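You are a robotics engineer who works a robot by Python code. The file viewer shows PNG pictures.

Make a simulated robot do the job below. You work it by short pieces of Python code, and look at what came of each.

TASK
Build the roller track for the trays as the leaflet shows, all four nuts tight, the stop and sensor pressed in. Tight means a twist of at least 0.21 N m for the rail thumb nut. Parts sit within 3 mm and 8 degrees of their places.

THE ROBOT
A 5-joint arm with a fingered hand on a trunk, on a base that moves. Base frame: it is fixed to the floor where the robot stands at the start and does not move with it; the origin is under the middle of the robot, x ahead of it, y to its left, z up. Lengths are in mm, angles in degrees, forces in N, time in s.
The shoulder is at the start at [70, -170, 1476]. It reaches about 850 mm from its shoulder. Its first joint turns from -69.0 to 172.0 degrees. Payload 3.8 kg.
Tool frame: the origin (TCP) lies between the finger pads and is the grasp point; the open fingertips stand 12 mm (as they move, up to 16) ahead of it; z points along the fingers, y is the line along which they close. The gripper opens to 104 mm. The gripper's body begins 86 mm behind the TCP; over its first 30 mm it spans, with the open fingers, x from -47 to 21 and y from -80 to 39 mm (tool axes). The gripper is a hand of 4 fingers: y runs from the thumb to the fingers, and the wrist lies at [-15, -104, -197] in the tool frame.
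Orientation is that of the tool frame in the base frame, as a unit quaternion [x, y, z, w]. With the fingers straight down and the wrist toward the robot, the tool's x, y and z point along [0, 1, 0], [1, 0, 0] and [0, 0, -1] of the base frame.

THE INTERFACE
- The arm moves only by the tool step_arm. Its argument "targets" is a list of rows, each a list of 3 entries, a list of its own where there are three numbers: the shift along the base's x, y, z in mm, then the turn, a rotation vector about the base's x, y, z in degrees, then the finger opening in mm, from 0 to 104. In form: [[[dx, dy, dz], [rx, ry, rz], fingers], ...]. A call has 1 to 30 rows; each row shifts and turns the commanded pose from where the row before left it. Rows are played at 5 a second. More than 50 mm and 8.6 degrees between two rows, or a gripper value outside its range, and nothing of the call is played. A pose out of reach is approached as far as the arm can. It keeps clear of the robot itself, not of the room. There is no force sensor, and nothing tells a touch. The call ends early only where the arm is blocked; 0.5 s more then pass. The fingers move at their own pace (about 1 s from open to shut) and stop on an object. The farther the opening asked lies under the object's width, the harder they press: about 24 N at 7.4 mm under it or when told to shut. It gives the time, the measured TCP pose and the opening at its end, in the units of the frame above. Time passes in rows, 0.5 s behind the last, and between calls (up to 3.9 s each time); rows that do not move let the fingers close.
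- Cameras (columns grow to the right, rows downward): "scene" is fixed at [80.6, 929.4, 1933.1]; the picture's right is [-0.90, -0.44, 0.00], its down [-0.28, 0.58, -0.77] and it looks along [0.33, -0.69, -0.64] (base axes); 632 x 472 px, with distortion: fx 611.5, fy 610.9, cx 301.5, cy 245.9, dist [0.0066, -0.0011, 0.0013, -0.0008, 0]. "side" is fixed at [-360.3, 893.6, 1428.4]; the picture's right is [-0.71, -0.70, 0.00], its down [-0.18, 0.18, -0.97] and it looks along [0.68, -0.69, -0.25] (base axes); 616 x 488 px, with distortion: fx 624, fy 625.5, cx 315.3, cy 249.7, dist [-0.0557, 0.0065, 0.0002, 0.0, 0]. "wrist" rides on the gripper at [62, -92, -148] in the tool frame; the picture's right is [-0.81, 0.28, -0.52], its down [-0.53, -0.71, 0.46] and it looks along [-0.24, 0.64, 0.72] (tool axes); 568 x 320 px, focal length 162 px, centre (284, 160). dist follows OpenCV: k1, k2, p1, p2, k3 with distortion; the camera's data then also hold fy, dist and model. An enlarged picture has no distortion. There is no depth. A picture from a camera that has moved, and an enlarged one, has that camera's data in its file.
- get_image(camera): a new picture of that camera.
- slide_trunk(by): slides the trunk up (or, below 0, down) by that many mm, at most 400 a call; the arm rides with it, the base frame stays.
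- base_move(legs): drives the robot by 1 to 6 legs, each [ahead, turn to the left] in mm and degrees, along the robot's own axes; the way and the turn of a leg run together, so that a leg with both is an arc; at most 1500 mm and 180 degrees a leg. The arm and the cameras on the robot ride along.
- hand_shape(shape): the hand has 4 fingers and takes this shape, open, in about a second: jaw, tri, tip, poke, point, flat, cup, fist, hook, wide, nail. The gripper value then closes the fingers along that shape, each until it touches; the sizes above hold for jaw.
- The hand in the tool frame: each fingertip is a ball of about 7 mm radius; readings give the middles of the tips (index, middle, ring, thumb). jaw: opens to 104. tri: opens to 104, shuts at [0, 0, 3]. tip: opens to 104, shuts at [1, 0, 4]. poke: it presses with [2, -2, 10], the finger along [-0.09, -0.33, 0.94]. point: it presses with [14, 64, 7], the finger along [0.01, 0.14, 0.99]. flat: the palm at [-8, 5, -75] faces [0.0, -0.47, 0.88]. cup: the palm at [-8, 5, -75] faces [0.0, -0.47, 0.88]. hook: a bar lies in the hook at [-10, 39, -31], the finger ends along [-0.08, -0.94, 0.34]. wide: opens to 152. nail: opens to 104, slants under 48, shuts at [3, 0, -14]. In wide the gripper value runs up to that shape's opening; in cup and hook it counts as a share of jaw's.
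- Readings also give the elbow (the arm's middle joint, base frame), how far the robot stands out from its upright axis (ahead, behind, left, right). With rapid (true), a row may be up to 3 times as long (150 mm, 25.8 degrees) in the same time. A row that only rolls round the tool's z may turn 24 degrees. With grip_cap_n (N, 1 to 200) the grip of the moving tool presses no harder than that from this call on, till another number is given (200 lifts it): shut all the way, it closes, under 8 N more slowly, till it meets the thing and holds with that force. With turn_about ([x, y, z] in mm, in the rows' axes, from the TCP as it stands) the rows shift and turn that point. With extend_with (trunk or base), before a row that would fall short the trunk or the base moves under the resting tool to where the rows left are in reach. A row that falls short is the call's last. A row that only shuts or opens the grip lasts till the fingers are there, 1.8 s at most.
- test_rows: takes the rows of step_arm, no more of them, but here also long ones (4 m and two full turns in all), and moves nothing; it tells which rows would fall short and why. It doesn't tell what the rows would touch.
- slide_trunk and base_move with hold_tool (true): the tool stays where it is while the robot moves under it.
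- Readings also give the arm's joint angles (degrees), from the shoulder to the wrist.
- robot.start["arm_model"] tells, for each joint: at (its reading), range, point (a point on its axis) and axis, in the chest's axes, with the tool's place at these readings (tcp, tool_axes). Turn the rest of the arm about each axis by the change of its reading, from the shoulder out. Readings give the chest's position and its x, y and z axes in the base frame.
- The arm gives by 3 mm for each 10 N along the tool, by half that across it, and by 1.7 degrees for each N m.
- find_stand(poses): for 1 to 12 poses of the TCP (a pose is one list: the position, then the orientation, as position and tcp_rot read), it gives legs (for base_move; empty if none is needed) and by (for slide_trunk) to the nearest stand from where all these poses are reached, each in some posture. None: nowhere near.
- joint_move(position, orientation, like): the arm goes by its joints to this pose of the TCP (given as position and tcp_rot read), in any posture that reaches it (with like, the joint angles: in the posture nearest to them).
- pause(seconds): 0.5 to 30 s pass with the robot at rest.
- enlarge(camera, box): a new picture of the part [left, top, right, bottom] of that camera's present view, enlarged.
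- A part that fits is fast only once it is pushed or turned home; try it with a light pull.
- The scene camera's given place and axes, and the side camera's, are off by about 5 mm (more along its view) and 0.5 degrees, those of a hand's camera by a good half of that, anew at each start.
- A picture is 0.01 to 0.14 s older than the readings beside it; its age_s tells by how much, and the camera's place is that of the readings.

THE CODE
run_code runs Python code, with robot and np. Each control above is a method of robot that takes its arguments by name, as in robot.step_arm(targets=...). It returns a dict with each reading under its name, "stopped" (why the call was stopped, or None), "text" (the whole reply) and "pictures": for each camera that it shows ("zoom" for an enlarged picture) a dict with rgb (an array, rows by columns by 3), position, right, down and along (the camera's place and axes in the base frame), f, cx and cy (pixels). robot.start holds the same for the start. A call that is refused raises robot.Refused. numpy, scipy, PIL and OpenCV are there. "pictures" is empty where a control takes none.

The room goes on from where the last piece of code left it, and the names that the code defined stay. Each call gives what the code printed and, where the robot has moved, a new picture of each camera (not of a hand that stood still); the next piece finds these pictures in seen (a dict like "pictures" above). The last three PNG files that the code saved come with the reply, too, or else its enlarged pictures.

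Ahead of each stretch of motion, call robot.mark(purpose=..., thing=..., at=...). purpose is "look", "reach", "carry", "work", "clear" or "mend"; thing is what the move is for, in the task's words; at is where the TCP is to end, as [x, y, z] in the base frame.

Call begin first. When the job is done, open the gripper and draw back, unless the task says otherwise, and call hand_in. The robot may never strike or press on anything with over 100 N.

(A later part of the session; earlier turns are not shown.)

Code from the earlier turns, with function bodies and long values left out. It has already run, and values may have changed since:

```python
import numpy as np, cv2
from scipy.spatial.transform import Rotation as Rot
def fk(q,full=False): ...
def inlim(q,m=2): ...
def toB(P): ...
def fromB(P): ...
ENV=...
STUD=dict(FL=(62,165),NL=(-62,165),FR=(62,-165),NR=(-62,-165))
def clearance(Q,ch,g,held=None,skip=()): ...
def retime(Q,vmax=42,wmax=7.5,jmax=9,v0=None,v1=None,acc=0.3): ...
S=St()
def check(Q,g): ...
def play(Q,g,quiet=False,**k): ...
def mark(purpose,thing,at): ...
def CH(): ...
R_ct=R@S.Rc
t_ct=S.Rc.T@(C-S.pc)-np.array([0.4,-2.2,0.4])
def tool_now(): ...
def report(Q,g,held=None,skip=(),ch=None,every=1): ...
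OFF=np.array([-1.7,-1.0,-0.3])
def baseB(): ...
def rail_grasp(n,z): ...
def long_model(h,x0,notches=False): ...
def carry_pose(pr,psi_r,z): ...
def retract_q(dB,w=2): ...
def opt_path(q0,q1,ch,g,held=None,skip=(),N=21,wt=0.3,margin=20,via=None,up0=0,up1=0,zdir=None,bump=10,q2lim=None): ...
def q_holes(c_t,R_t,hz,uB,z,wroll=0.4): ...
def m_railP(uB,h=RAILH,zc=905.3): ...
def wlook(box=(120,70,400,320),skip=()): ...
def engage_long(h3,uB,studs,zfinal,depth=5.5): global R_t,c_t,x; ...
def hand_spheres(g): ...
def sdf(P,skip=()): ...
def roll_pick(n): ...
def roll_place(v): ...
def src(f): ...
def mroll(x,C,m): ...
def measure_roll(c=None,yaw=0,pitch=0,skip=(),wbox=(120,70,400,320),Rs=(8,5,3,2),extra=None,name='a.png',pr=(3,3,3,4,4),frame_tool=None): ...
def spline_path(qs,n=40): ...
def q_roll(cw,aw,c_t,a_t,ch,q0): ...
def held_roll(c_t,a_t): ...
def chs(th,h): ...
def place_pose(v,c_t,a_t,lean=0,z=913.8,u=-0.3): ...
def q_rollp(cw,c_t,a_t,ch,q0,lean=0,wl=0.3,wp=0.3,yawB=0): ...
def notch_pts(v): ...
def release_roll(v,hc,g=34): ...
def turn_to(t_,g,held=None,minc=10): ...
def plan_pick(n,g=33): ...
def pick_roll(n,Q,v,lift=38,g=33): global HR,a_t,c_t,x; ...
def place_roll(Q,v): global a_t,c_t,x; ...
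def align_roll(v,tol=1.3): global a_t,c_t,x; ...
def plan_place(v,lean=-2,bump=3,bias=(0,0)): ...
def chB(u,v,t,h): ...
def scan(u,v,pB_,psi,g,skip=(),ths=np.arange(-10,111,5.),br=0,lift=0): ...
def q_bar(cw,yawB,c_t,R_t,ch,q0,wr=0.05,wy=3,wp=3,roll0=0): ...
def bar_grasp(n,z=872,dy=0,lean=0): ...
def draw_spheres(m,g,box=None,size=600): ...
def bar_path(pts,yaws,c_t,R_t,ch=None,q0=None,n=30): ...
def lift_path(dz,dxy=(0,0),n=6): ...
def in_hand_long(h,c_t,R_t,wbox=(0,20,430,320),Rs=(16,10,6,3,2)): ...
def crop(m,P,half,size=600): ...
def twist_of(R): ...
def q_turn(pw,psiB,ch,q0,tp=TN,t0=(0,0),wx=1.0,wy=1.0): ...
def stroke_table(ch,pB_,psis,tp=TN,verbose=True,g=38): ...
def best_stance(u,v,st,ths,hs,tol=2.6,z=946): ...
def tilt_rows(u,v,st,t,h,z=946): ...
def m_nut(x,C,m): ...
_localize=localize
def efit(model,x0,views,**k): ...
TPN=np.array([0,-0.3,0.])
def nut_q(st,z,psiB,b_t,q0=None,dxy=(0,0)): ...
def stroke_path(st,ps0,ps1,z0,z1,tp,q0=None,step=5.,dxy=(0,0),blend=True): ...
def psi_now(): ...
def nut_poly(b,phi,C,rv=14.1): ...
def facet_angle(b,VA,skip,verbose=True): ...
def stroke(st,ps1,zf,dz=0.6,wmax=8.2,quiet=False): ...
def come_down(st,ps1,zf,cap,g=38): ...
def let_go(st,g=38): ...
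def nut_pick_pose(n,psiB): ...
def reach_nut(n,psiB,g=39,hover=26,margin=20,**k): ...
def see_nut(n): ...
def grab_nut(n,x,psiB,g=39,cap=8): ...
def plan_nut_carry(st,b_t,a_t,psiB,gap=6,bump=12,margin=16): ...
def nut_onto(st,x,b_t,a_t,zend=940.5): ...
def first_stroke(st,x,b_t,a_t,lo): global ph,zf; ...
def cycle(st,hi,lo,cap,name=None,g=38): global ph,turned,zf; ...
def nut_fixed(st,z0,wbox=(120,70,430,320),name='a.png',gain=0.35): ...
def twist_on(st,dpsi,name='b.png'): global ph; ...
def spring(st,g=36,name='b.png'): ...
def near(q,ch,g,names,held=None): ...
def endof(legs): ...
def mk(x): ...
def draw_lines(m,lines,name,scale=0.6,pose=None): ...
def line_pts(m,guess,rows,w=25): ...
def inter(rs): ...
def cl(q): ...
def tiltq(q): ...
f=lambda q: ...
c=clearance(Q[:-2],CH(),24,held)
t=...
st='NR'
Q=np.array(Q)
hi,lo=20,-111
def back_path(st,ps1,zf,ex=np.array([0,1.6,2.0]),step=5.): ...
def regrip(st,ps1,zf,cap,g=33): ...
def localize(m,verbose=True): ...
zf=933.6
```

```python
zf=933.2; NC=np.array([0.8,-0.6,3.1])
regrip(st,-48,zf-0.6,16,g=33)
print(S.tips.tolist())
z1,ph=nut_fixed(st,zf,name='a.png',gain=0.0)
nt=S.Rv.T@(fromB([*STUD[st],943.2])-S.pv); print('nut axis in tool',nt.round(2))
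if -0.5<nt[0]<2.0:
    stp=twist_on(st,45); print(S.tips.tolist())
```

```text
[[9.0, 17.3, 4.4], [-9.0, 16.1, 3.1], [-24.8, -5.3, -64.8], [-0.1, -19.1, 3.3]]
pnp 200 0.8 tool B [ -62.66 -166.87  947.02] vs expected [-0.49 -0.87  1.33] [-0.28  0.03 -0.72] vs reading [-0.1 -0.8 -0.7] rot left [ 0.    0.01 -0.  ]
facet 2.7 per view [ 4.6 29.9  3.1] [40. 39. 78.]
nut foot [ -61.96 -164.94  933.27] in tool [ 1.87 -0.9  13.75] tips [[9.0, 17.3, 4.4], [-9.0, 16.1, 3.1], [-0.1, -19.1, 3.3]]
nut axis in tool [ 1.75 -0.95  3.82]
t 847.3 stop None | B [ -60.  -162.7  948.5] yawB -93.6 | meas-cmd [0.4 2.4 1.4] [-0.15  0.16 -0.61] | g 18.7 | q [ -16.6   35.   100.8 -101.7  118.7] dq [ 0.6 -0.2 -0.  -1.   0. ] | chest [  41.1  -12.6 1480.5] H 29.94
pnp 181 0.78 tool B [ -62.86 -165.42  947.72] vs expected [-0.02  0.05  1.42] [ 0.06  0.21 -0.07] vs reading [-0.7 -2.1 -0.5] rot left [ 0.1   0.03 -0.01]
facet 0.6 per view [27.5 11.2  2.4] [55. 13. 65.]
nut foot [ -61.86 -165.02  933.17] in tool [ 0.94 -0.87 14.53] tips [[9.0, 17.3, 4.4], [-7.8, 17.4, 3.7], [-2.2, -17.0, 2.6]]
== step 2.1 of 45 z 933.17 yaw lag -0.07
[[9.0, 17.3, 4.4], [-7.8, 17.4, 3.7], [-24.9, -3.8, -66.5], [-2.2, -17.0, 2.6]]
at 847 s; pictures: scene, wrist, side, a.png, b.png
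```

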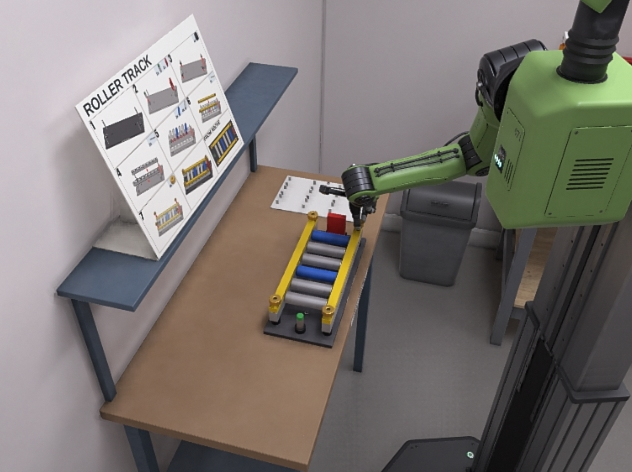

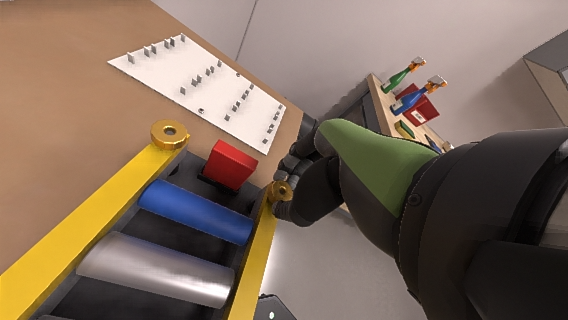

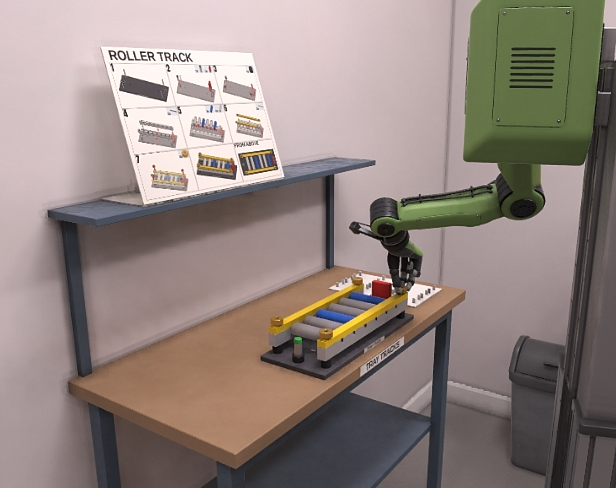

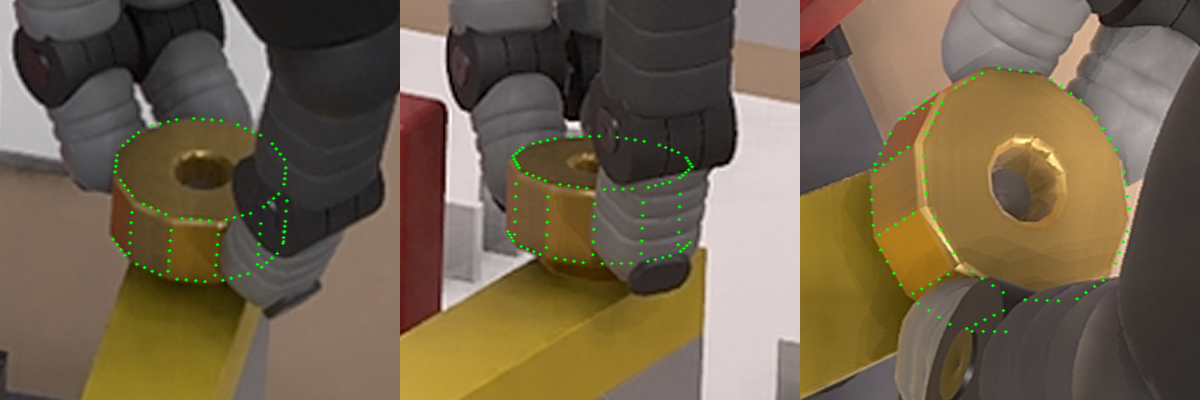

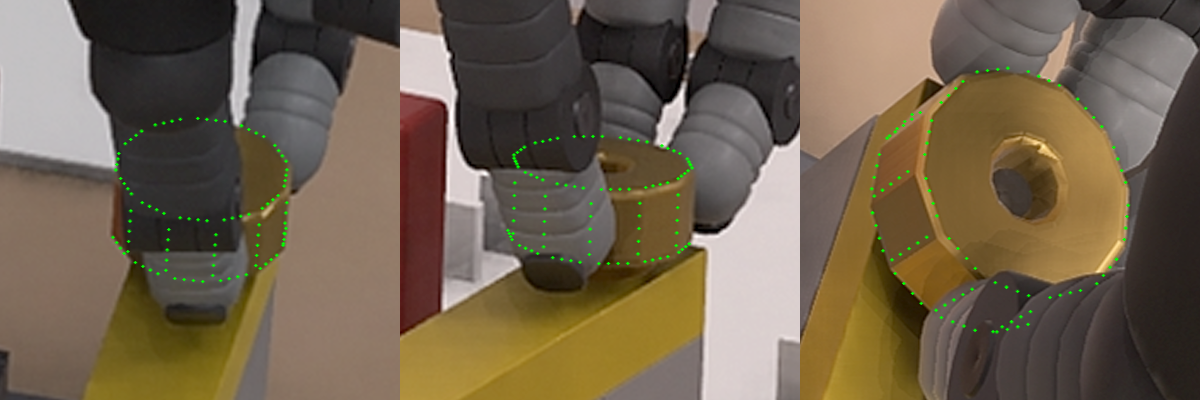

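```python
ph=spring(st,g=33)
```

```text
t 849.3 stop None | B [ -61.3 -162.5  948.9] yawB -93.7 | meas-cmd [0.2 2.2 2.5] [-0.12  0.08 -0.73] | g 34.4 | q [ -16.7   35.   100.9 -101.7  118.8] dq [ 0.5 -0.2  0.1 -1.   0.1] | chest [  39.7  -12.2 1479.5] H 29.94
tips [[8.9, 22.3, 3.7], [-9.7, 24.4, 2.9], [-25.4, -6.7, -54.2], [0.0, -25.1, 3.4]]
pnp 181 0.77 tool B [ -63.9  -165.02  948.11] vs expected [-1.09  0.41  1.81] [-0.01  0.15 -0.63] vs reading [-0.5 -1.9 -0.5] rot left [ 0.2   0.06 -0.03]
facet 3.4 per view [ 0.4 13.2  3.6] [66. 39. 80.]
nut foot [ -61.83 -165.14  933.32] in tool [ 2.01 -0.48 14.8 ] tips [[8.9, 22.3, 3.7], [-9.7, 24.4, 2.9], [0.0, -25.1, 3.4]]
== spring back, tool axes: rot [-0.08  0.03  0.56] shift [-1.06 -0.33 -0.4 ] -> 0.33 N m; facet 3.4 was 0.6
at 849 s; pictures: scene, wrist, side, b.png
```

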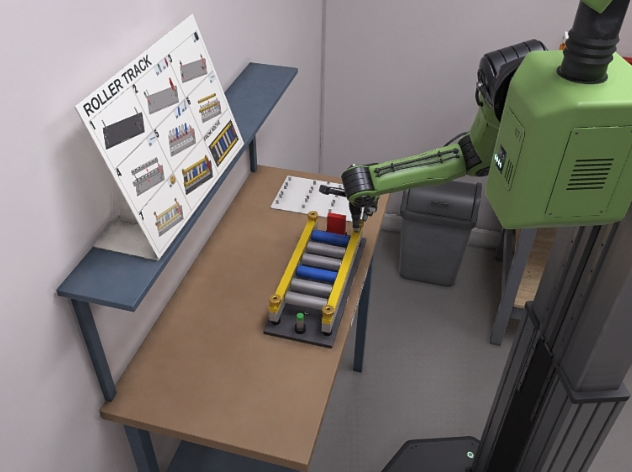

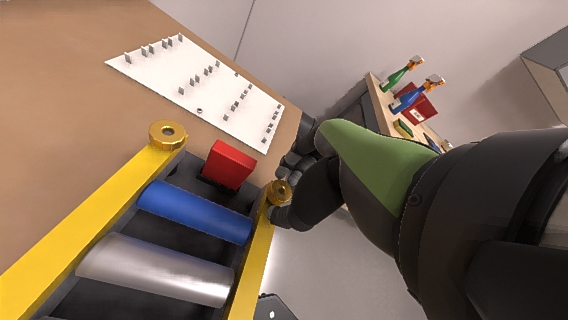

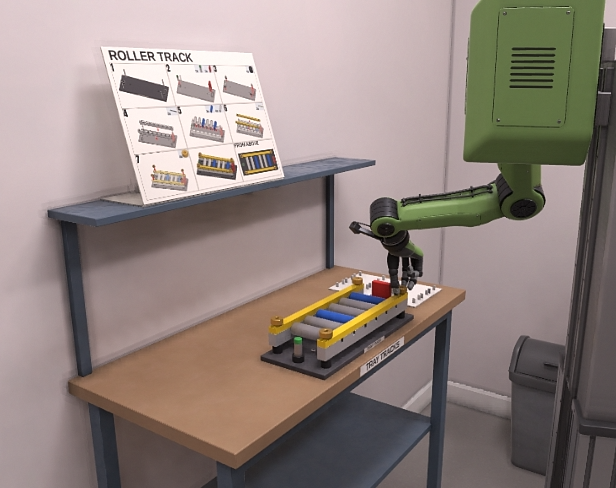

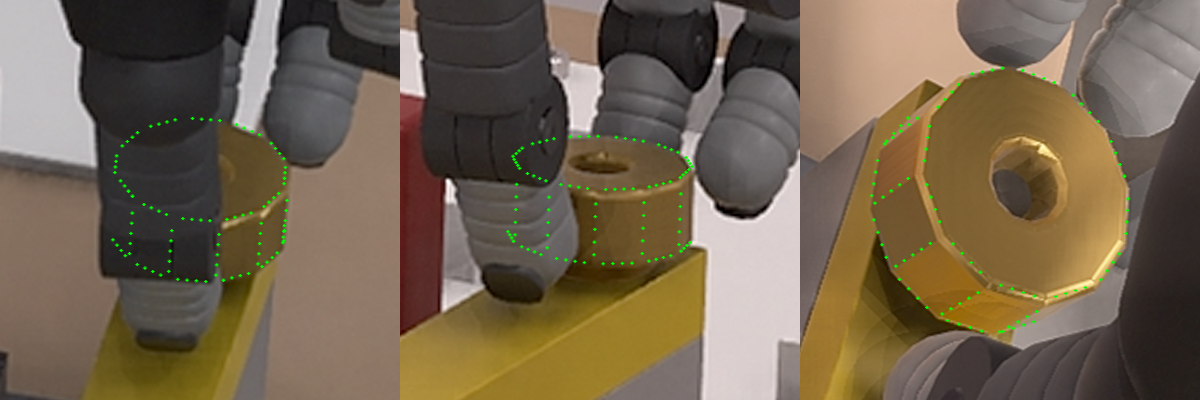

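```python
NC=np.array([0.6,-0.6,3.1])
regrip(st,-52,zf,16,g=33)
print(S.tips.tolist())
z1,ph=nut_fixed(st,zf,name='a.png',gain=0.0)
nt=S.Rv.T@(fromB([*STUD[st],943.2])-S.pv); print('nut axis in tool',nt.round(2))
if -0.3<nt[0]<1.9 and nt[2]<4.2:
    stp=twist_on(st,38); print(S.tips.tolist())
```

```text
[[8.4, 15.0, 4.5], [-9.0, 15.8, 2.8], [-24.6, -7.1, -57.9], [0.1, -20.4, 2.6]]
pnp 194 0.72 tool B [ -60.78 -166.82  945.95] vs expected [ 1.31 -0.96 -0.35] [-0.1  -0.02 -0.26] vs reading [-0.8 -1.7 -1.6] rot left [-0.01 -0.01  0.  ]
facet 4.3 per view [ 5.3 19.8  4. ] [34. 18. 87.]
nut foot [ -61.96 -165.    933.13] in tool [ 0.2  -2.08 12.83] tips [[8.4, 15.0, 4.5], [-9.0, 15.8, 2.8], [0.1, -20.4, 2.6]]
nut axis in tool [ 0.15 -2.17  2.76]
t 854.7 stop None | B [ -57.8 -164.6  947.5] yawB -89.6 | meas-cmd [2.9 0.6 1. ] [ 0.13 -0.1   0.42] | g 18.3 | q [-18.1  35.8 101.3 -98.5 116.5] dq [ 0.1  0.1 -0.2  0.4 -0.3] | chest [  39.8  -12.  1479.5] H 29.93
pnp 183 0.78 tool B [ -61.36 -166.74  946.03] vs expected [ 1.25 -1.21 -0.28] [ 0.2  -0.06  0.57] vs reading [-1.5 -1.8 -1.2] rot left [ 0.18  0.07 -0.02]
facet 26.9 per view [26.  14.3 28.3] [65. 15. 66.]
nut foot [ -61.87 -165.19  933.02] in tool [-0.57 -1.85 12.96] tips [[9.5, 14.2, 4.3], [-8.5, 15.1, 2.8], [0.3, -18.6, 2.9]]
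== step 7.4 of 38 z 933.02 yaw lag 0.58
[[9.5, 14.2, 4.3], [-8.5, 15.1, 2.8], [-24.4, -4.8, -66.0], [0.3, -18.6, 2.9]]
at 855 s; pictures: scene, wrist, side, a.png, b.png
```

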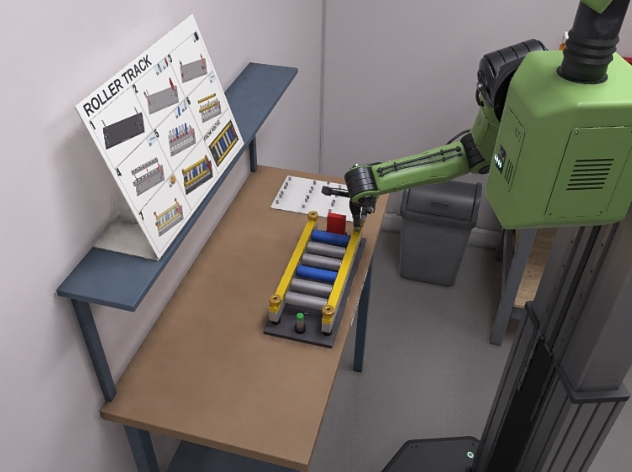

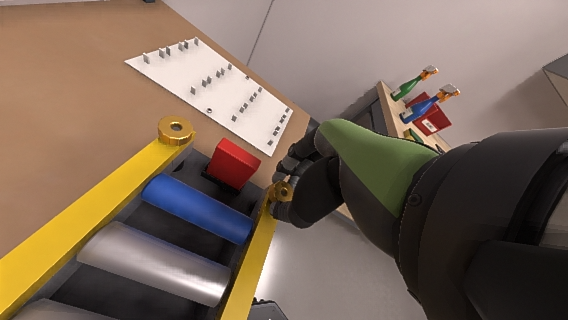

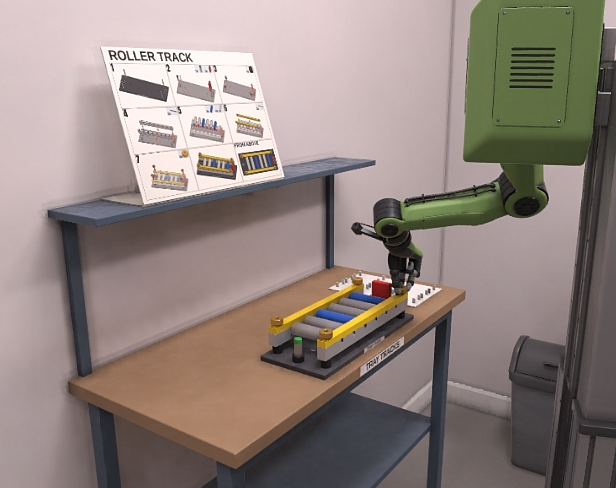

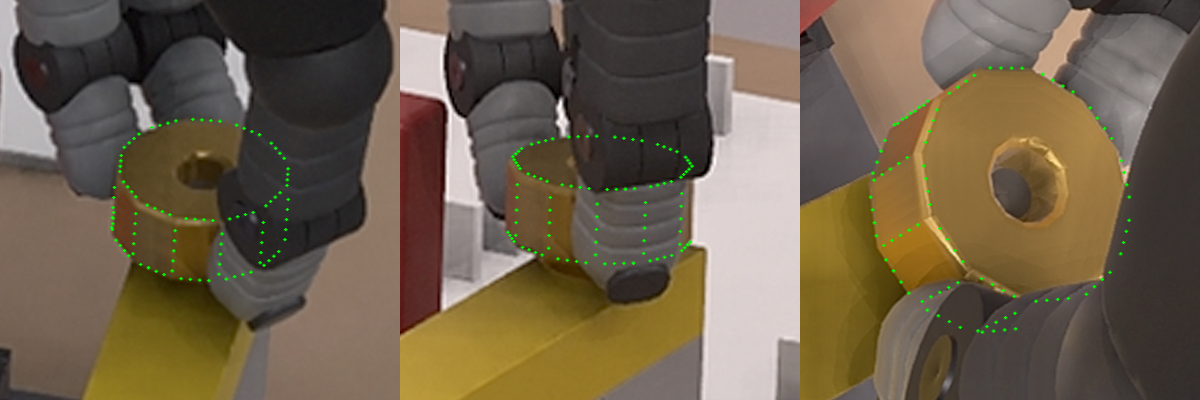

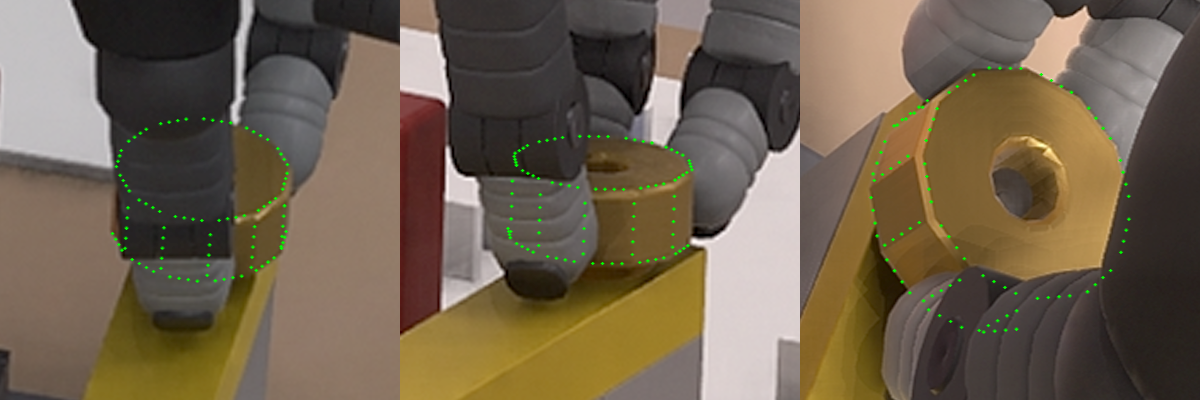

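```python
ph=spring(st,g=35)
```

```text
t 856.0 stop None | B [ -57.5 -164.3  947.3] yawB -90.0 | meas-cmd [3.1 0.9 0.8] [ 0.13 -0.22 -0.05] | g 35.4 | q [-17.9  35.7 101.2 -98.7 116.7] dq [ 0.3 -0.  -0.3  0.2 -0.1] | chest [  39.8  -12.2 1479.5] H 29.95
tips [[9.0, 25.2, 3.9], [-8.8, 24.4, 3.2], [-24.9, -6.4, -55.2], [-0.3, -26.0, 3.1]]
pnp 183 0.77 tool B [ -61.   -166.61  945.83] vs expected [ 1.66 -1.03 -0.48] [ 0.15 -0.03  0.08] vs reading [-1.3 -1.9 -1.2] rot left [ 0.16  0.06 -0.02]
facet 28.1 per view [27.3 13.2 29. ] [83. 11. 80.]
nut foot [ -61.88 -165.09  933.22] in tool [-0.95 -1.81 12.57] tips [[9.0, 25.2, 3.9], [-8.8, 24.4, 3.2], [-0.3, -26.0, 3.1]]
== spring back, tool axes: rot [-0.05 -0.05  0.5 ] shift [ 0.36 -0.13  0.2 ] -> 0.29 N m; facet 28.1 was 26.9
at 856 s; pictures: scene, wrist, side, b.png
```

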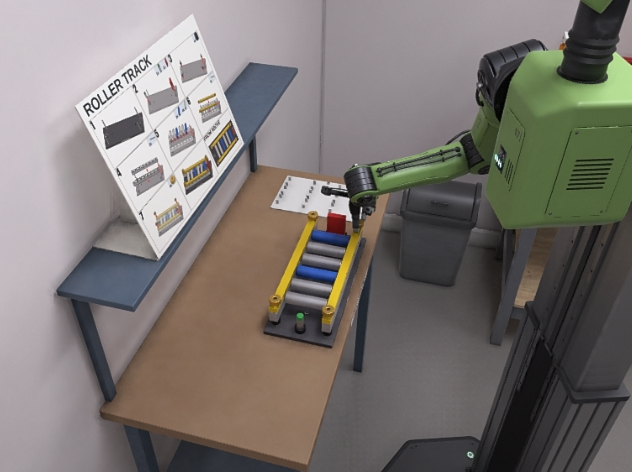

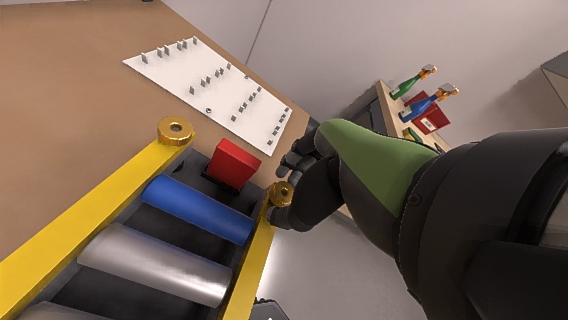

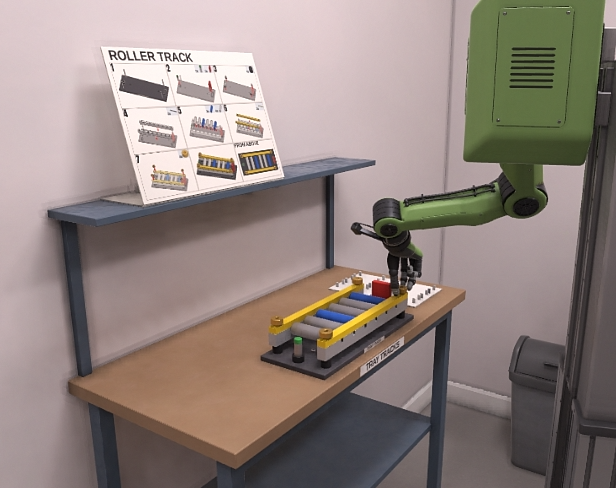

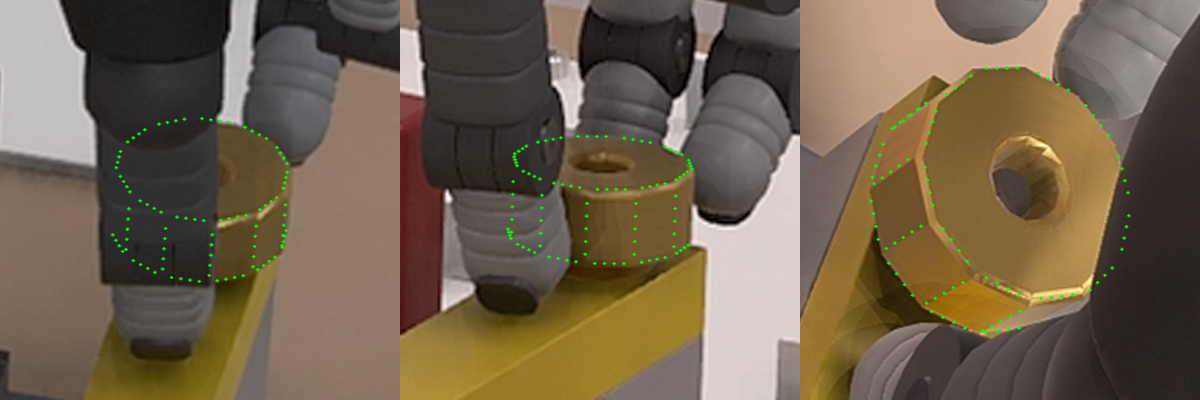

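```python
NC=np.array([1.2,-0.6,3.1])
regrip(st,-52,zf,17,g=33)
print(S.tips.tolist())
z1,ph=nut_fixed(st,zf,name='a.png',gain=0.0)
nt=S.Rv.T@(fromB([*STUD[st],943.2])-S.pv); print('nut axis in tool',nt.round(2))
if 0.2<nt[0]<2.2 and nt[2]<4.3:
    stp=twist_on(st,36); print(S.tips.tolist())
```

```text
[[9.2, 17.9, 3.9], [-8.8, 16.8, 3.0], [-25.0, -7.4, -56.9], [0.2, -17.7, 2.7]]
pnp 194 0.71 tool B [ -63.15 -166.74  945.8 ] vs expected [-0.59 -0.51 -0.5 ] [ 0.03  0.07 -0.22] vs reading [-0.6 -1.  -0.4] rot left [ 0.01  0.01 -0.  ]
facet 29.7 per view [ 0.7 29.1 29.7] [30. 45. 78.]
nut foot [ -61.94 -165.01  933.  ] in tool [ 2.02 -0.51 12.8 ] tips [[9.2, 17.9, 3.9], [-8.8, 16.8, 3.0], [0.2, -17.7, 2.7]]
nut axis in tool [ 1.98 -0.64  2.61]
t 861.4 stop None | B [ -61.9 -163.5  946.4] yawB -87.9 | meas-cmd [-0.5  1.4 -0.1] [0.01 0.09 0.15] | g 17.8 | q [-19.3  36.1 102.4 -97.7 115.7] dq [-0.2 -0.   0.2 -0.  -0.1] | chest [  39.5  -12.6 1479.5] H 29.93
pnp 183 0.8 tool B [ -64.92 -166.46  946.16] vs expected [-1.73 -0.89 -0.14] [0.19 0.24 0.24] vs reading [-0.7 -2.4  0.1] rot left [ 0.27  0.11 -0.03]
facet 28.0 per view [27.9 12.9 28. ] [70. 28. 86.]
nut foot [ -61.9  -165.65  932.56] in tool [ 3.04 -0.96 13.58] tips [[10.3, 16.2, 3.6], [-7.9, 14.0, 3.3], [-5.1, -16.4, 1.8]]
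== step 1.7 of 36 z 932.56 yaw lag 0.25
[[10.3, 16.2, 3.6], [-7.9, 14.0, 3.3], [-24.6, -3.7, -66.1], [-5.1, -16.4, 1.8]]
at 861 s; pictures: scene, wrist, side, a.png, b.png
```

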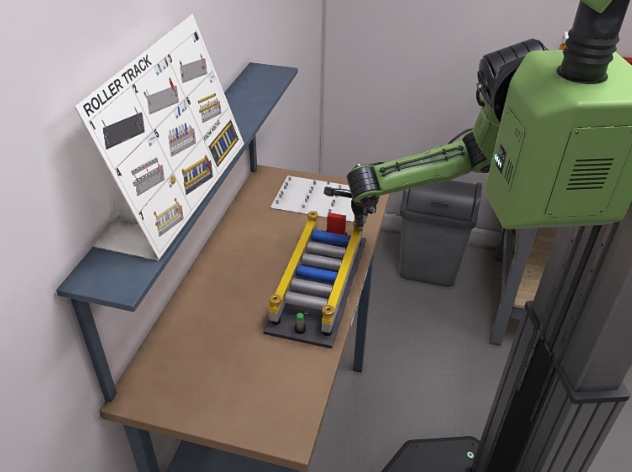

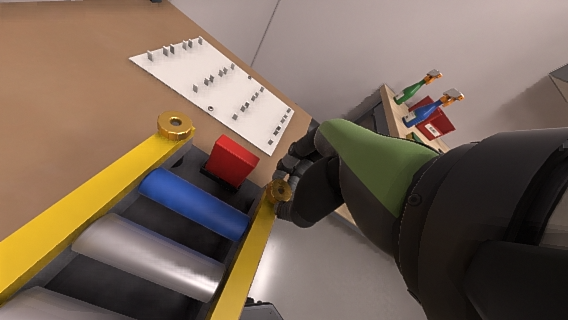

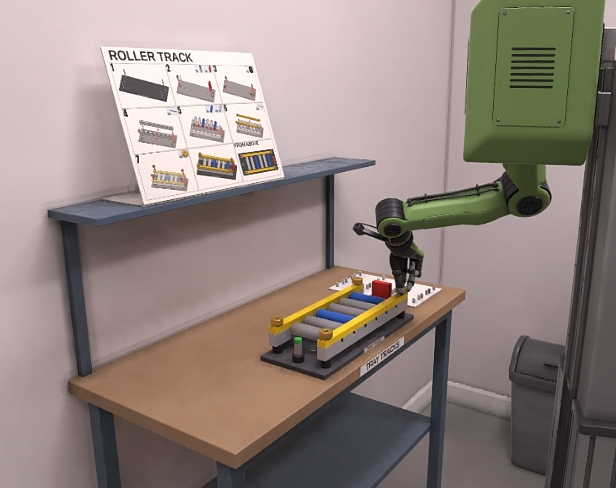

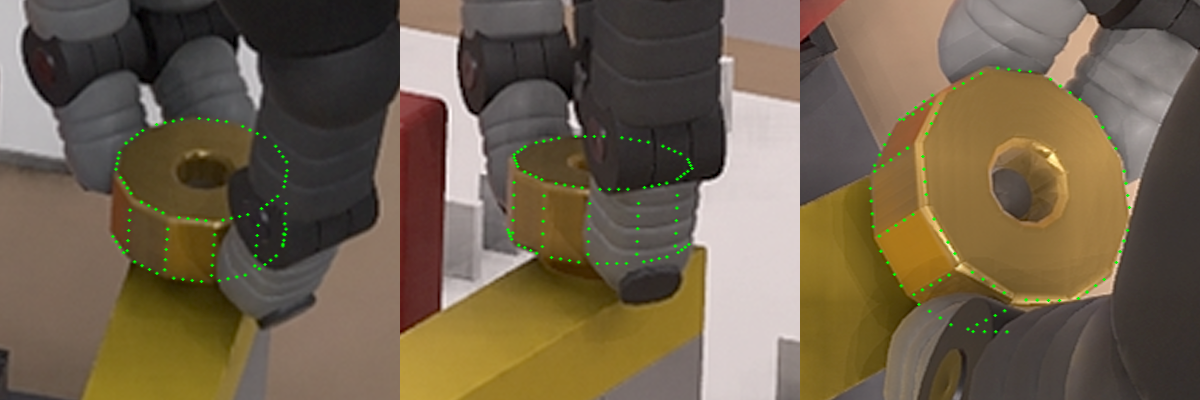

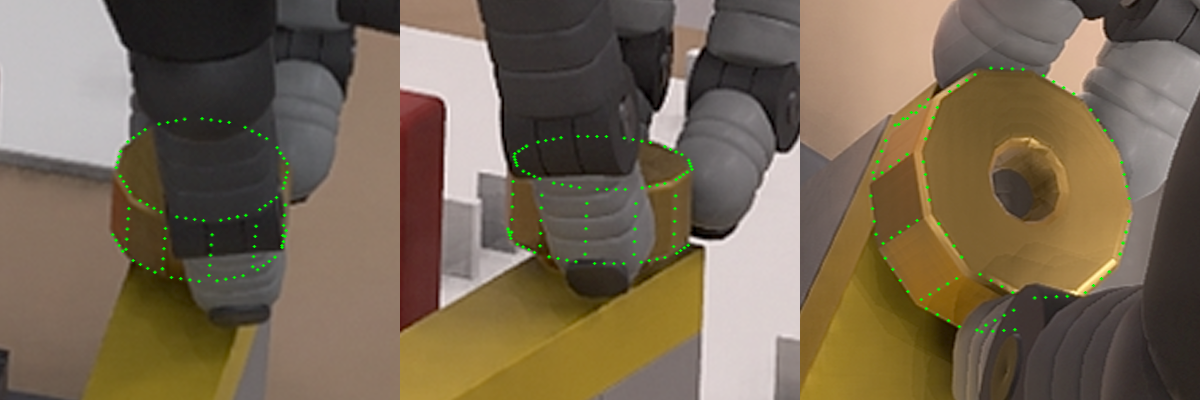

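```python
mark('clear','rail thumb nut',tool_now()[0]+[0,0,40])
ph=spring(st,g=38)
```

```text
t 862.8 stop None | B [ -61.3 -162.7  946.6] yawB -88.1 | meas-cmd [-0.4  1.8  0.1] [ 0.03  0.08 -0.1 ] | g 38.5 | q [-19.   36.  102.2 -97.9 115.9] dq [ 0.1 -0.1 -0.  -0.2  0.1] | chest [  39.9  -12.  1479.5] H 29.95
tips [[9.2, 26.2, 3.9], [-9.1, 25.8, 3.0], [-24.8, -6.8, -55.7], [-0.2, -26.7, 3.2]]
pnp 183 0.77 tool B [ -63.64 -165.52  946.05] vs expected [-0.41  0.11 -0.26] [ 0.17  0.14 -0.14] vs reading [-0.1 -2.2 -0.3] rot left [ 0.21  0.08 -0.02]
facet 26.9 per view [26.4 16.2 28.6] [78. 23. 76.]
nut foot [ -61.83 -165.2   933.14] in tool [ 1.79 -0.52 12.91] tips [[9.2, 26.2, 3.9], [-9.1, 25.8, 3.0], [-0.2, -26.7, 3.2]]
== spring back, tool axes: rot [-0.04  0.09  0.39] shift [ 1.31 -0.89  0.1 ] -> 0.23 N m; facet 26.9 was 28.0
at 863 s; pictures: scene, wrist, side, b.png
```

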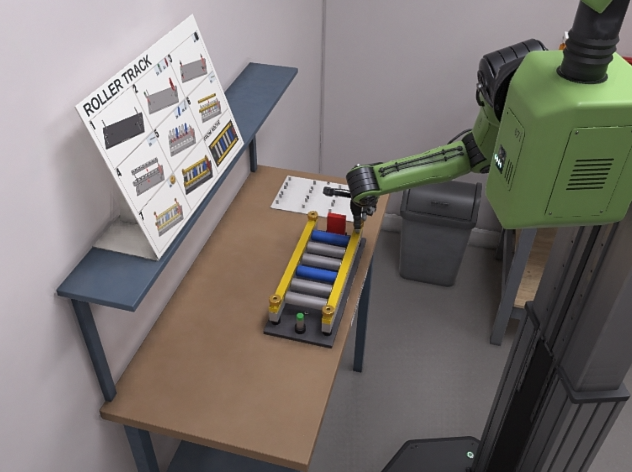

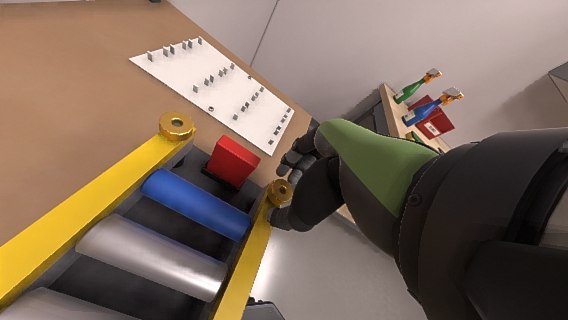

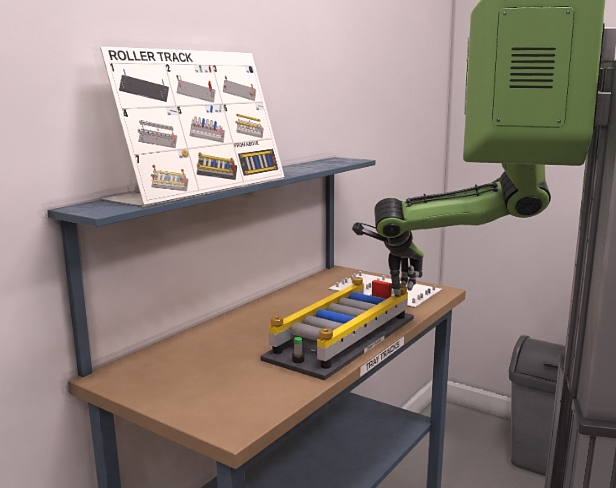

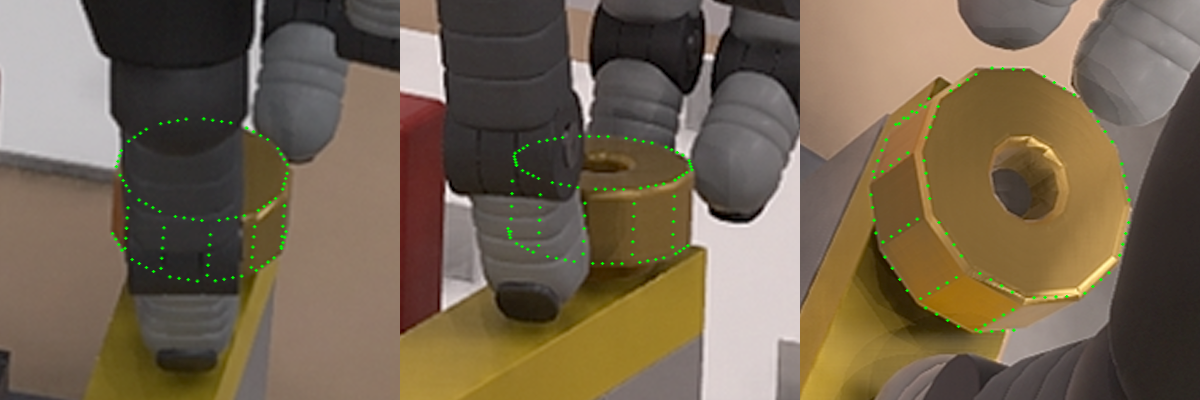

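```python
mark('work','rail thumb nut',fromB([*STUD[st],946]))
NC=np.array([0.6,-0.6,3.1])
regrip(st,-56,zf,22,g=33)
print(S.tips.tolist())
z1,ph=nut_fixed(st,zf,name='a.png',gain=0.0)
nt=S.Rv.T@(fromB([*STUD[st],943.2])-S.pv); print('nut axis in tool',nt.round(2))
if 0.0<nt[0]<1.9 and nt[2]<4.3:
    stp=twist_on(st,27); print(S.tips.tolist())
```

```text
[[9.9, 15.7, 3.7], [-10.1, 16.9, 2.8], [-25.0, -7.4, -59.3], [0.7, -18.6, 2.6]]
pnp 195 0.74 tool B [ -61.14 -165.66  945.87] vs expected [ 1.01  0.2  -0.42] [-0.07  0.08 -0.18] vs reading [-0.2 -0.5 -0.4] rot left [-0.01 -0.01  0.  ]
facet 29.5 per view [ 2.3 15.9 29.4] [18. 28. 84.]
nut foot [ -61.81 -165.06  932.88] in tool [-0.2  -0.78 13.  ] tips [[9.9, 15.7, 3.7], [-10.1, 16.9, 2.8], [0.7, -18.6, 2.6]]
nut axis in tool [-0.34 -1.01  2.68]
at 866 s; pictures: scene, wrist, side, a.png
```

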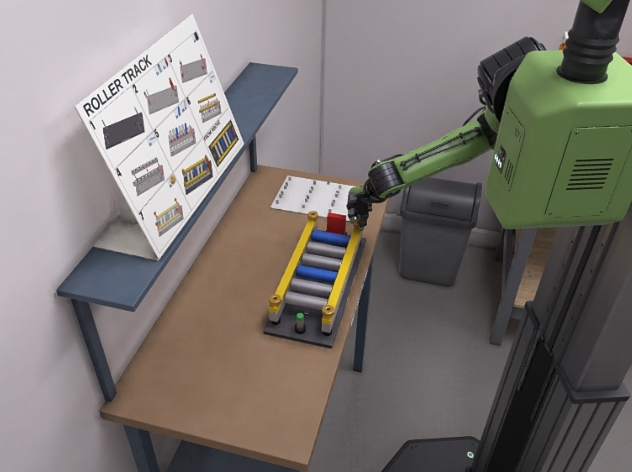

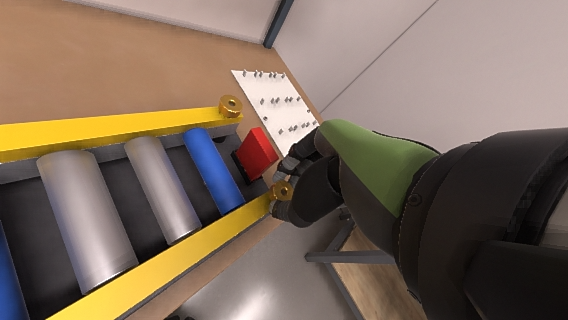

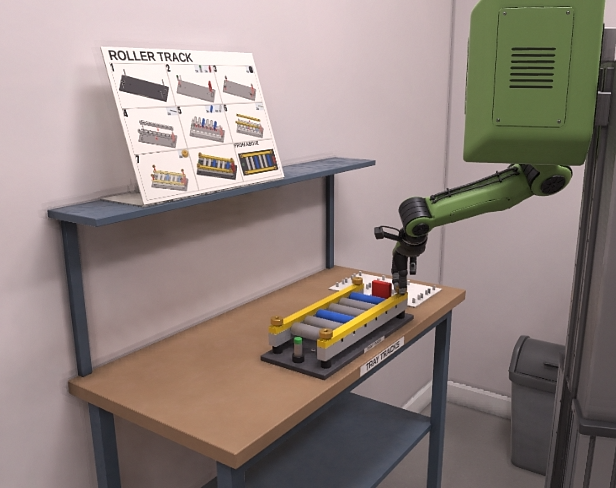

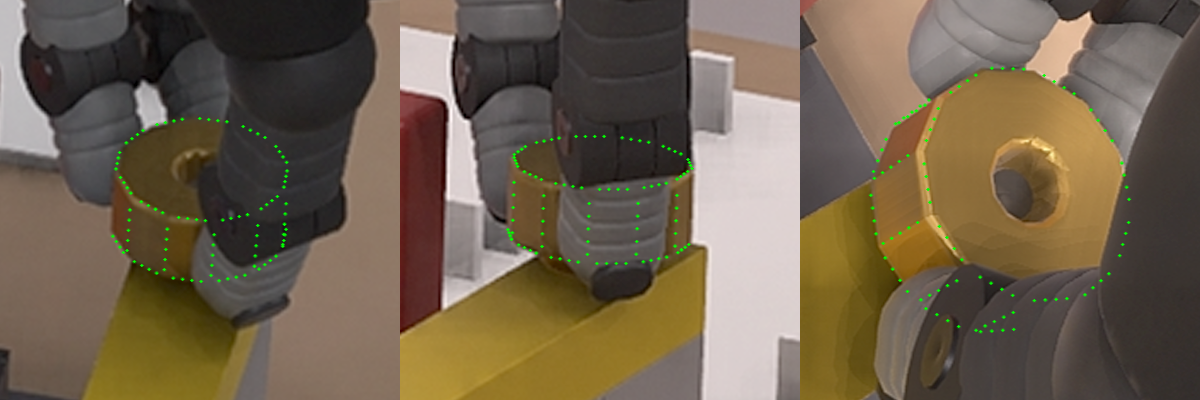

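```python
NC=np.array([1.0,-0.6,3.1])
stp=twist_on(st,28); print(S.tips.tolist())
```

```text
t 868.1 stop None | B [ -59.2 -162.3  946. ] yawB -83.5 | meas-cmd [ 1.3  1.6 -1.2] [ 0.17 -0.02  0.52] | g 16.4 | q [-20.6  36.9 103.3 -94.8 113.2] dq [ 0.1 -0.   0.1  0.3 -0.4] | chest [  40.4  -10.8 1480.5] H 29.95
pnp 183 0.81 tool B [ -60.18 -165.52  946.13] vs expected [ 2.76  0.14 -0.17] [0.4 0.2 0.9] vs reading [ 1.3 -2.4  0.4] rot left [ 0.33  0.15 -0.03]
facet 21.6 per view [25.3 17.1 21.7] [25. 23. 89.]
nut foot [ -61.67 -165.37  932.96] in tool [-1.48 -0.49 13.16] tips [[11.1, 13.8, 4.0], [-9.6, 16.9, 4.5], [-4.0, -18.5, 2.2]]
== step 7.8 of 28 z 932.96 yaw lag 0.9
[[11.1, 13.8, 4.0], [-9.6, 16.9, 4.5], [-25.6, -4.6, -65.7], [-4.0, -18.5, 2.2]]
at 868 s; pictures: scene, wrist, side, b.png
```

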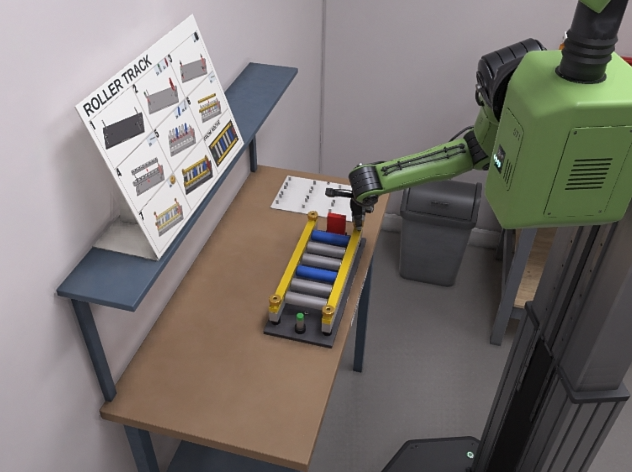

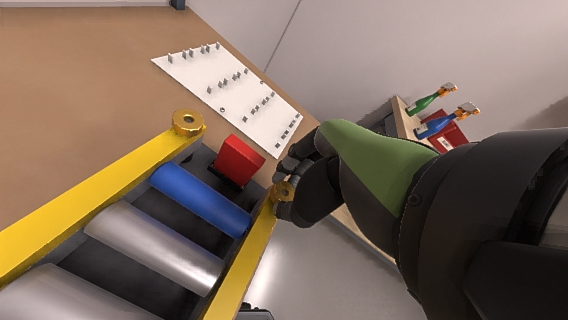

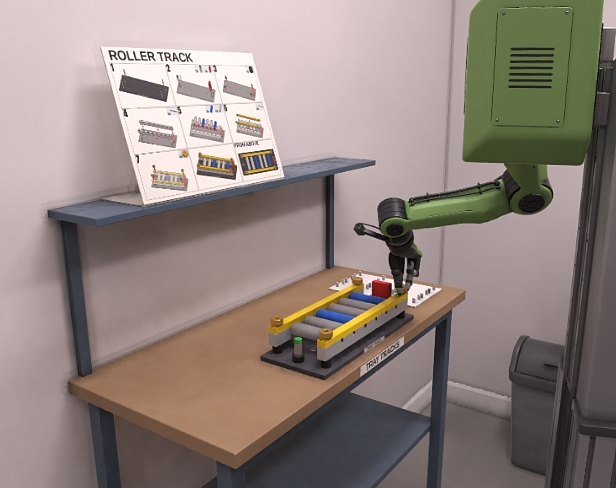

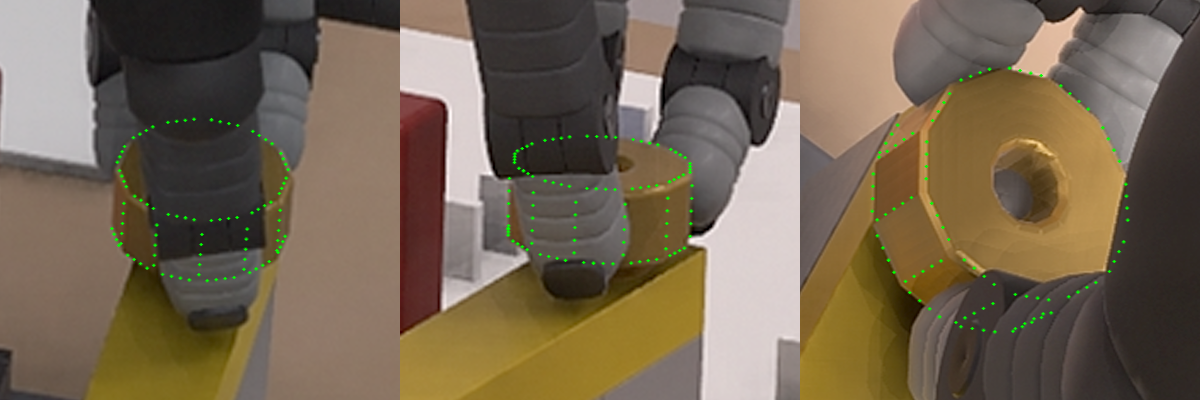

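```python
mark('clear','rail thumb nut',tool_now()[0]+[0,0,60])
ph=spring(st,g=40)
ENV['nutNR']=(np.array([-62.,-165,941.1]),np.array([0,0,8]),0,14)
# plan the drawing back: up off the nut, then toward the robot
Ql=lift_path(28,n=2); print(Ql.round())
for P,ps in (([-190,-110,1050],-70),([-200,-130,1040],-60),([-180,-150,1050],-55)):
    qe,r=q_turn(fromB(P),ps,CH(),Ql[-1],tp=TPN,wx=.3,wy=.3); print(qe.round(),r.round(1),inlim(qe,3),clearance(qe[None],CH(),50))
```

```text
t 869.6 stop None | B [ -60.1 -163.8  949.1] yawB -84.0 | meas-cmd [0.6 1.8 3.1] [ 0.05 -0.   -0.04] | g 41.5 | q [-20.4  36.8 103.3 -95.4 113.5] dq [ 0.3 -0.1  0.1 -0.3 -0.1] | chest [  40.2  -12.5 1479. ] H 29.94
tips [[8.5, 27.0, 4.0], [-9.2, 27.3, 4.3], [-25.2, -7.8, -56.7], [-0.3, -28.6, 1.8]]
pnp 183 0.8 tool B [ -62.66 -165.53  946.84] vs expected [0.28 0.13 0.54] [ 0.27  0.1  -0.02] vs reading [-0.6 -1.2 -2. ] rot left [ 0.26  0.12 -0.02]
facet 21.8 per view [22.3 11.6 21.9] [57.  7. 98.]
nut foot [ -61.78 -165.44  933.02] in tool [ 0.85 -0.19 13.82] tips [[8.5, 27.0, 4.0], [-9.2, 27.3, 4.3], [-0.3, -28.6, 1.8]]
== spring back, tool axes: rot [-0.16  0.05  0.91] shift [-2.46 -0.28 -0.71] -> 0.54 N m; facet 21.8 was 21.6
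[[ -21.   37.  103.  -95.  114.]
 [ -21.   38.  106.  -98.  114.]
 [ -22.   39.  109. -100.  115.]]
[ -48.   46.  143. -105.  122.] [ 0.  -0.   0.  -0.   1.8 -0.5] False (129.7, 'nutNR', 0, 0)
[-60.  59. 141. -92. 129.] [ 0.  -0.   0.  -0.   2.8 -1.2] True (124.6, 'nutNR', 0, 0)
[-70.  78. 140. -86. 147.] [ 0.  -0.   0.  -0.   0.3 -0.2] False (117.0, 'nutNR', 0, 0)
at 870 s; pictures: scene, wrist, side, b.png
```

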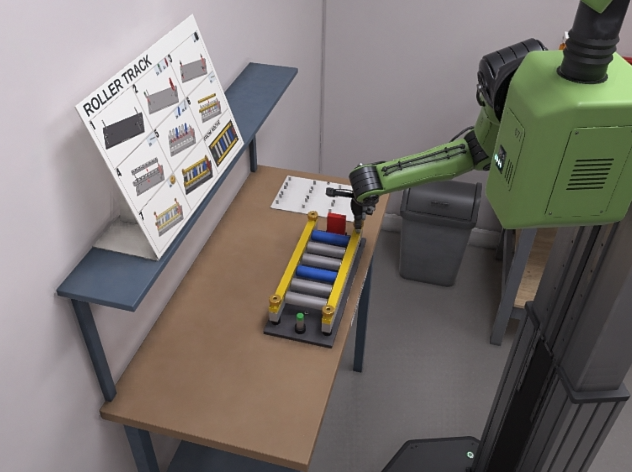

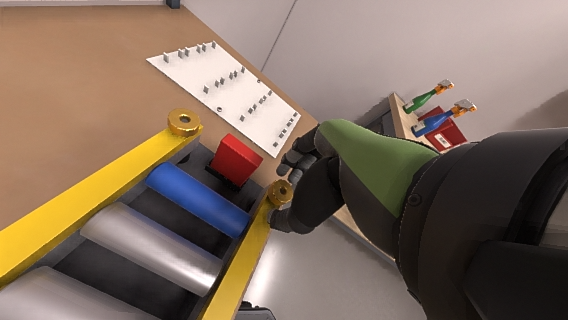

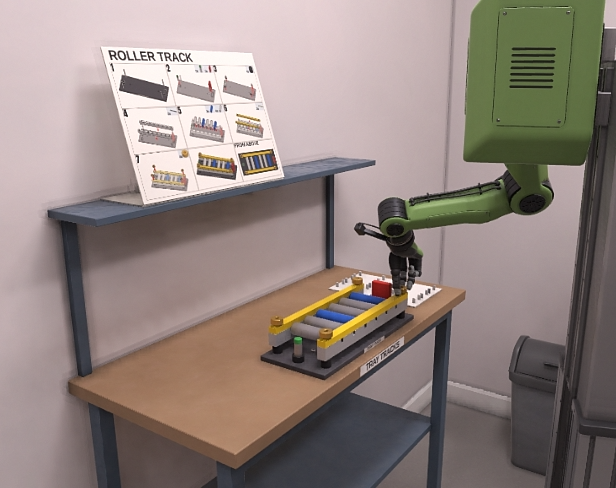

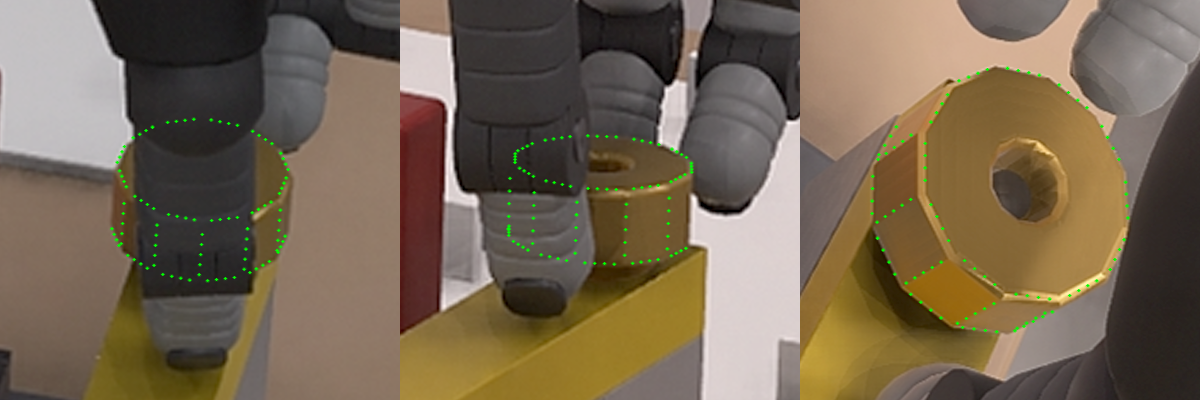

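```python
qe,r=q_turn(fromB([-155,-135,1070]),-72,CH(),Ql[-1],tp=TPN,wx=.2,wy=.2); print(qe.round(),r.round(1),inlim(qe,3))
assert inlim(qe,3)
Q=retime(spline_path([S.q,Ql[-1],qe]),vmax=32); gs=np.clip(40+(np.array([fk(q)[0][2] for q in Q[1:]])-fk(S.q)[0][2]-25)*0.5,40,80)
report(Q,44); c=clearance(Q[3:],CH(),50); t=check(Q,40); print(c,t,gs.round())
assert c[0]>12 and t.startswith('every')
mark('clear','roller track',CH()[0]+CH()[1]@fk(qe)[0])
play(Q,gs)
```

```text
[ -44.   51.  141. -111.  125.] [-0.   0.  -0.   0.  -5.1  1. ] False
Traceback (most recent call last):
  File "code241", line 2, in <module>
    assert inlim(qe,3)
           ~~~~~^^^^^^
AssertionError
at 870 s; pictures: none, as the robot has not moved
```

```python
qe=np.array([-40,48,137,-107,122.]); print(toB(CH()[0]+CH()[1]@fk(qe)[0]).round(),inlim(qe,3),clearance(qe[None],CH(),70))
Q=retime(spline_path([S.q,Ql[-1],qe]),vmax=32); gs=np.clip(40+(np.array([fk(q)[0][2] for q in Q[1:]])-fk(S.q)[0][2]-25)*0.6,40,80)
report(Q,44); c=clearance(Q[3:],CH(),50); t=check(Q,40); print(c,t,gs.round())
assert c[0]>12 and t.startswith('every') and all(inlim(q,2) for q in Q)
mark('clear','roller track',CH()[0]+CH()[1]@fk(qe)[0])
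play(Q,gs)
```

```text
[-135. -127. 1053.] True (101.5, 'nutNR', 0, 0)
   [ -63. -166.  947.] yaw -84 tilt 1 q [-21.  37. 103. -95. 114.] clear 3 barN 12
   [ -62. -166.  954.] yaw -84 tilt 1 q [-21.  37. 105. -97. 114.] clear 7 nutNR 12
   [ -62. -166.  968.] yaw -84 tilt 2 q [-21.  39. 107. -99. 114.] clear 13 nutNR 12
   [ -67. -164.  990.] yaw -83 tilt 4 q [ -23.   40.  112. -103.  115.] clear 32 nutNR 12
   [ -82. -158. 1014.] yaw -81 tilt 5 q [ -27.   43.  120. -106.  117.] clear 56 nutNR 0
   [-102. -147. 1031.] yaw -77 tilt 5 q [ -32.   45.  127. -107.  119.] clear 74 nutNR 0
   [-118. -137. 1043.] yaw -75 tilt 5 q [ -36.   47.  132. -107.  121.] clear 88 nutNR 0
   [-129. -131. 1050.] yaw -73 tilt 4 q [ -39.   48.  136. -107.  122.] clear 98 nutNR 0
   [-135. -127. 1053.] yaw -72 tilt 4 q [ -40.   48.  137. -107.  122.] clear 103 nutNR 0
(33.6, 'nutNR', 0, 12) every row is in reach [40. 40. 51. 65. 76. 80. 80. 80.]
t 871.6 stop None | B [-132.7 -125.  1053.4] yawB -72.4 | meas-cmd [-0.1  1.6  0.2] [-0.09  0.23 -0.08] | g 77.0 | q [ -39.8   47.8  136.9 -107.1  121.7] dq [ 0.2 -0.2 -0.1 -0.1 -0.3] | chest [  40.1  -12.6 1479. ] H 29.95
at 872 s; pictures: scene, wrist, side
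```

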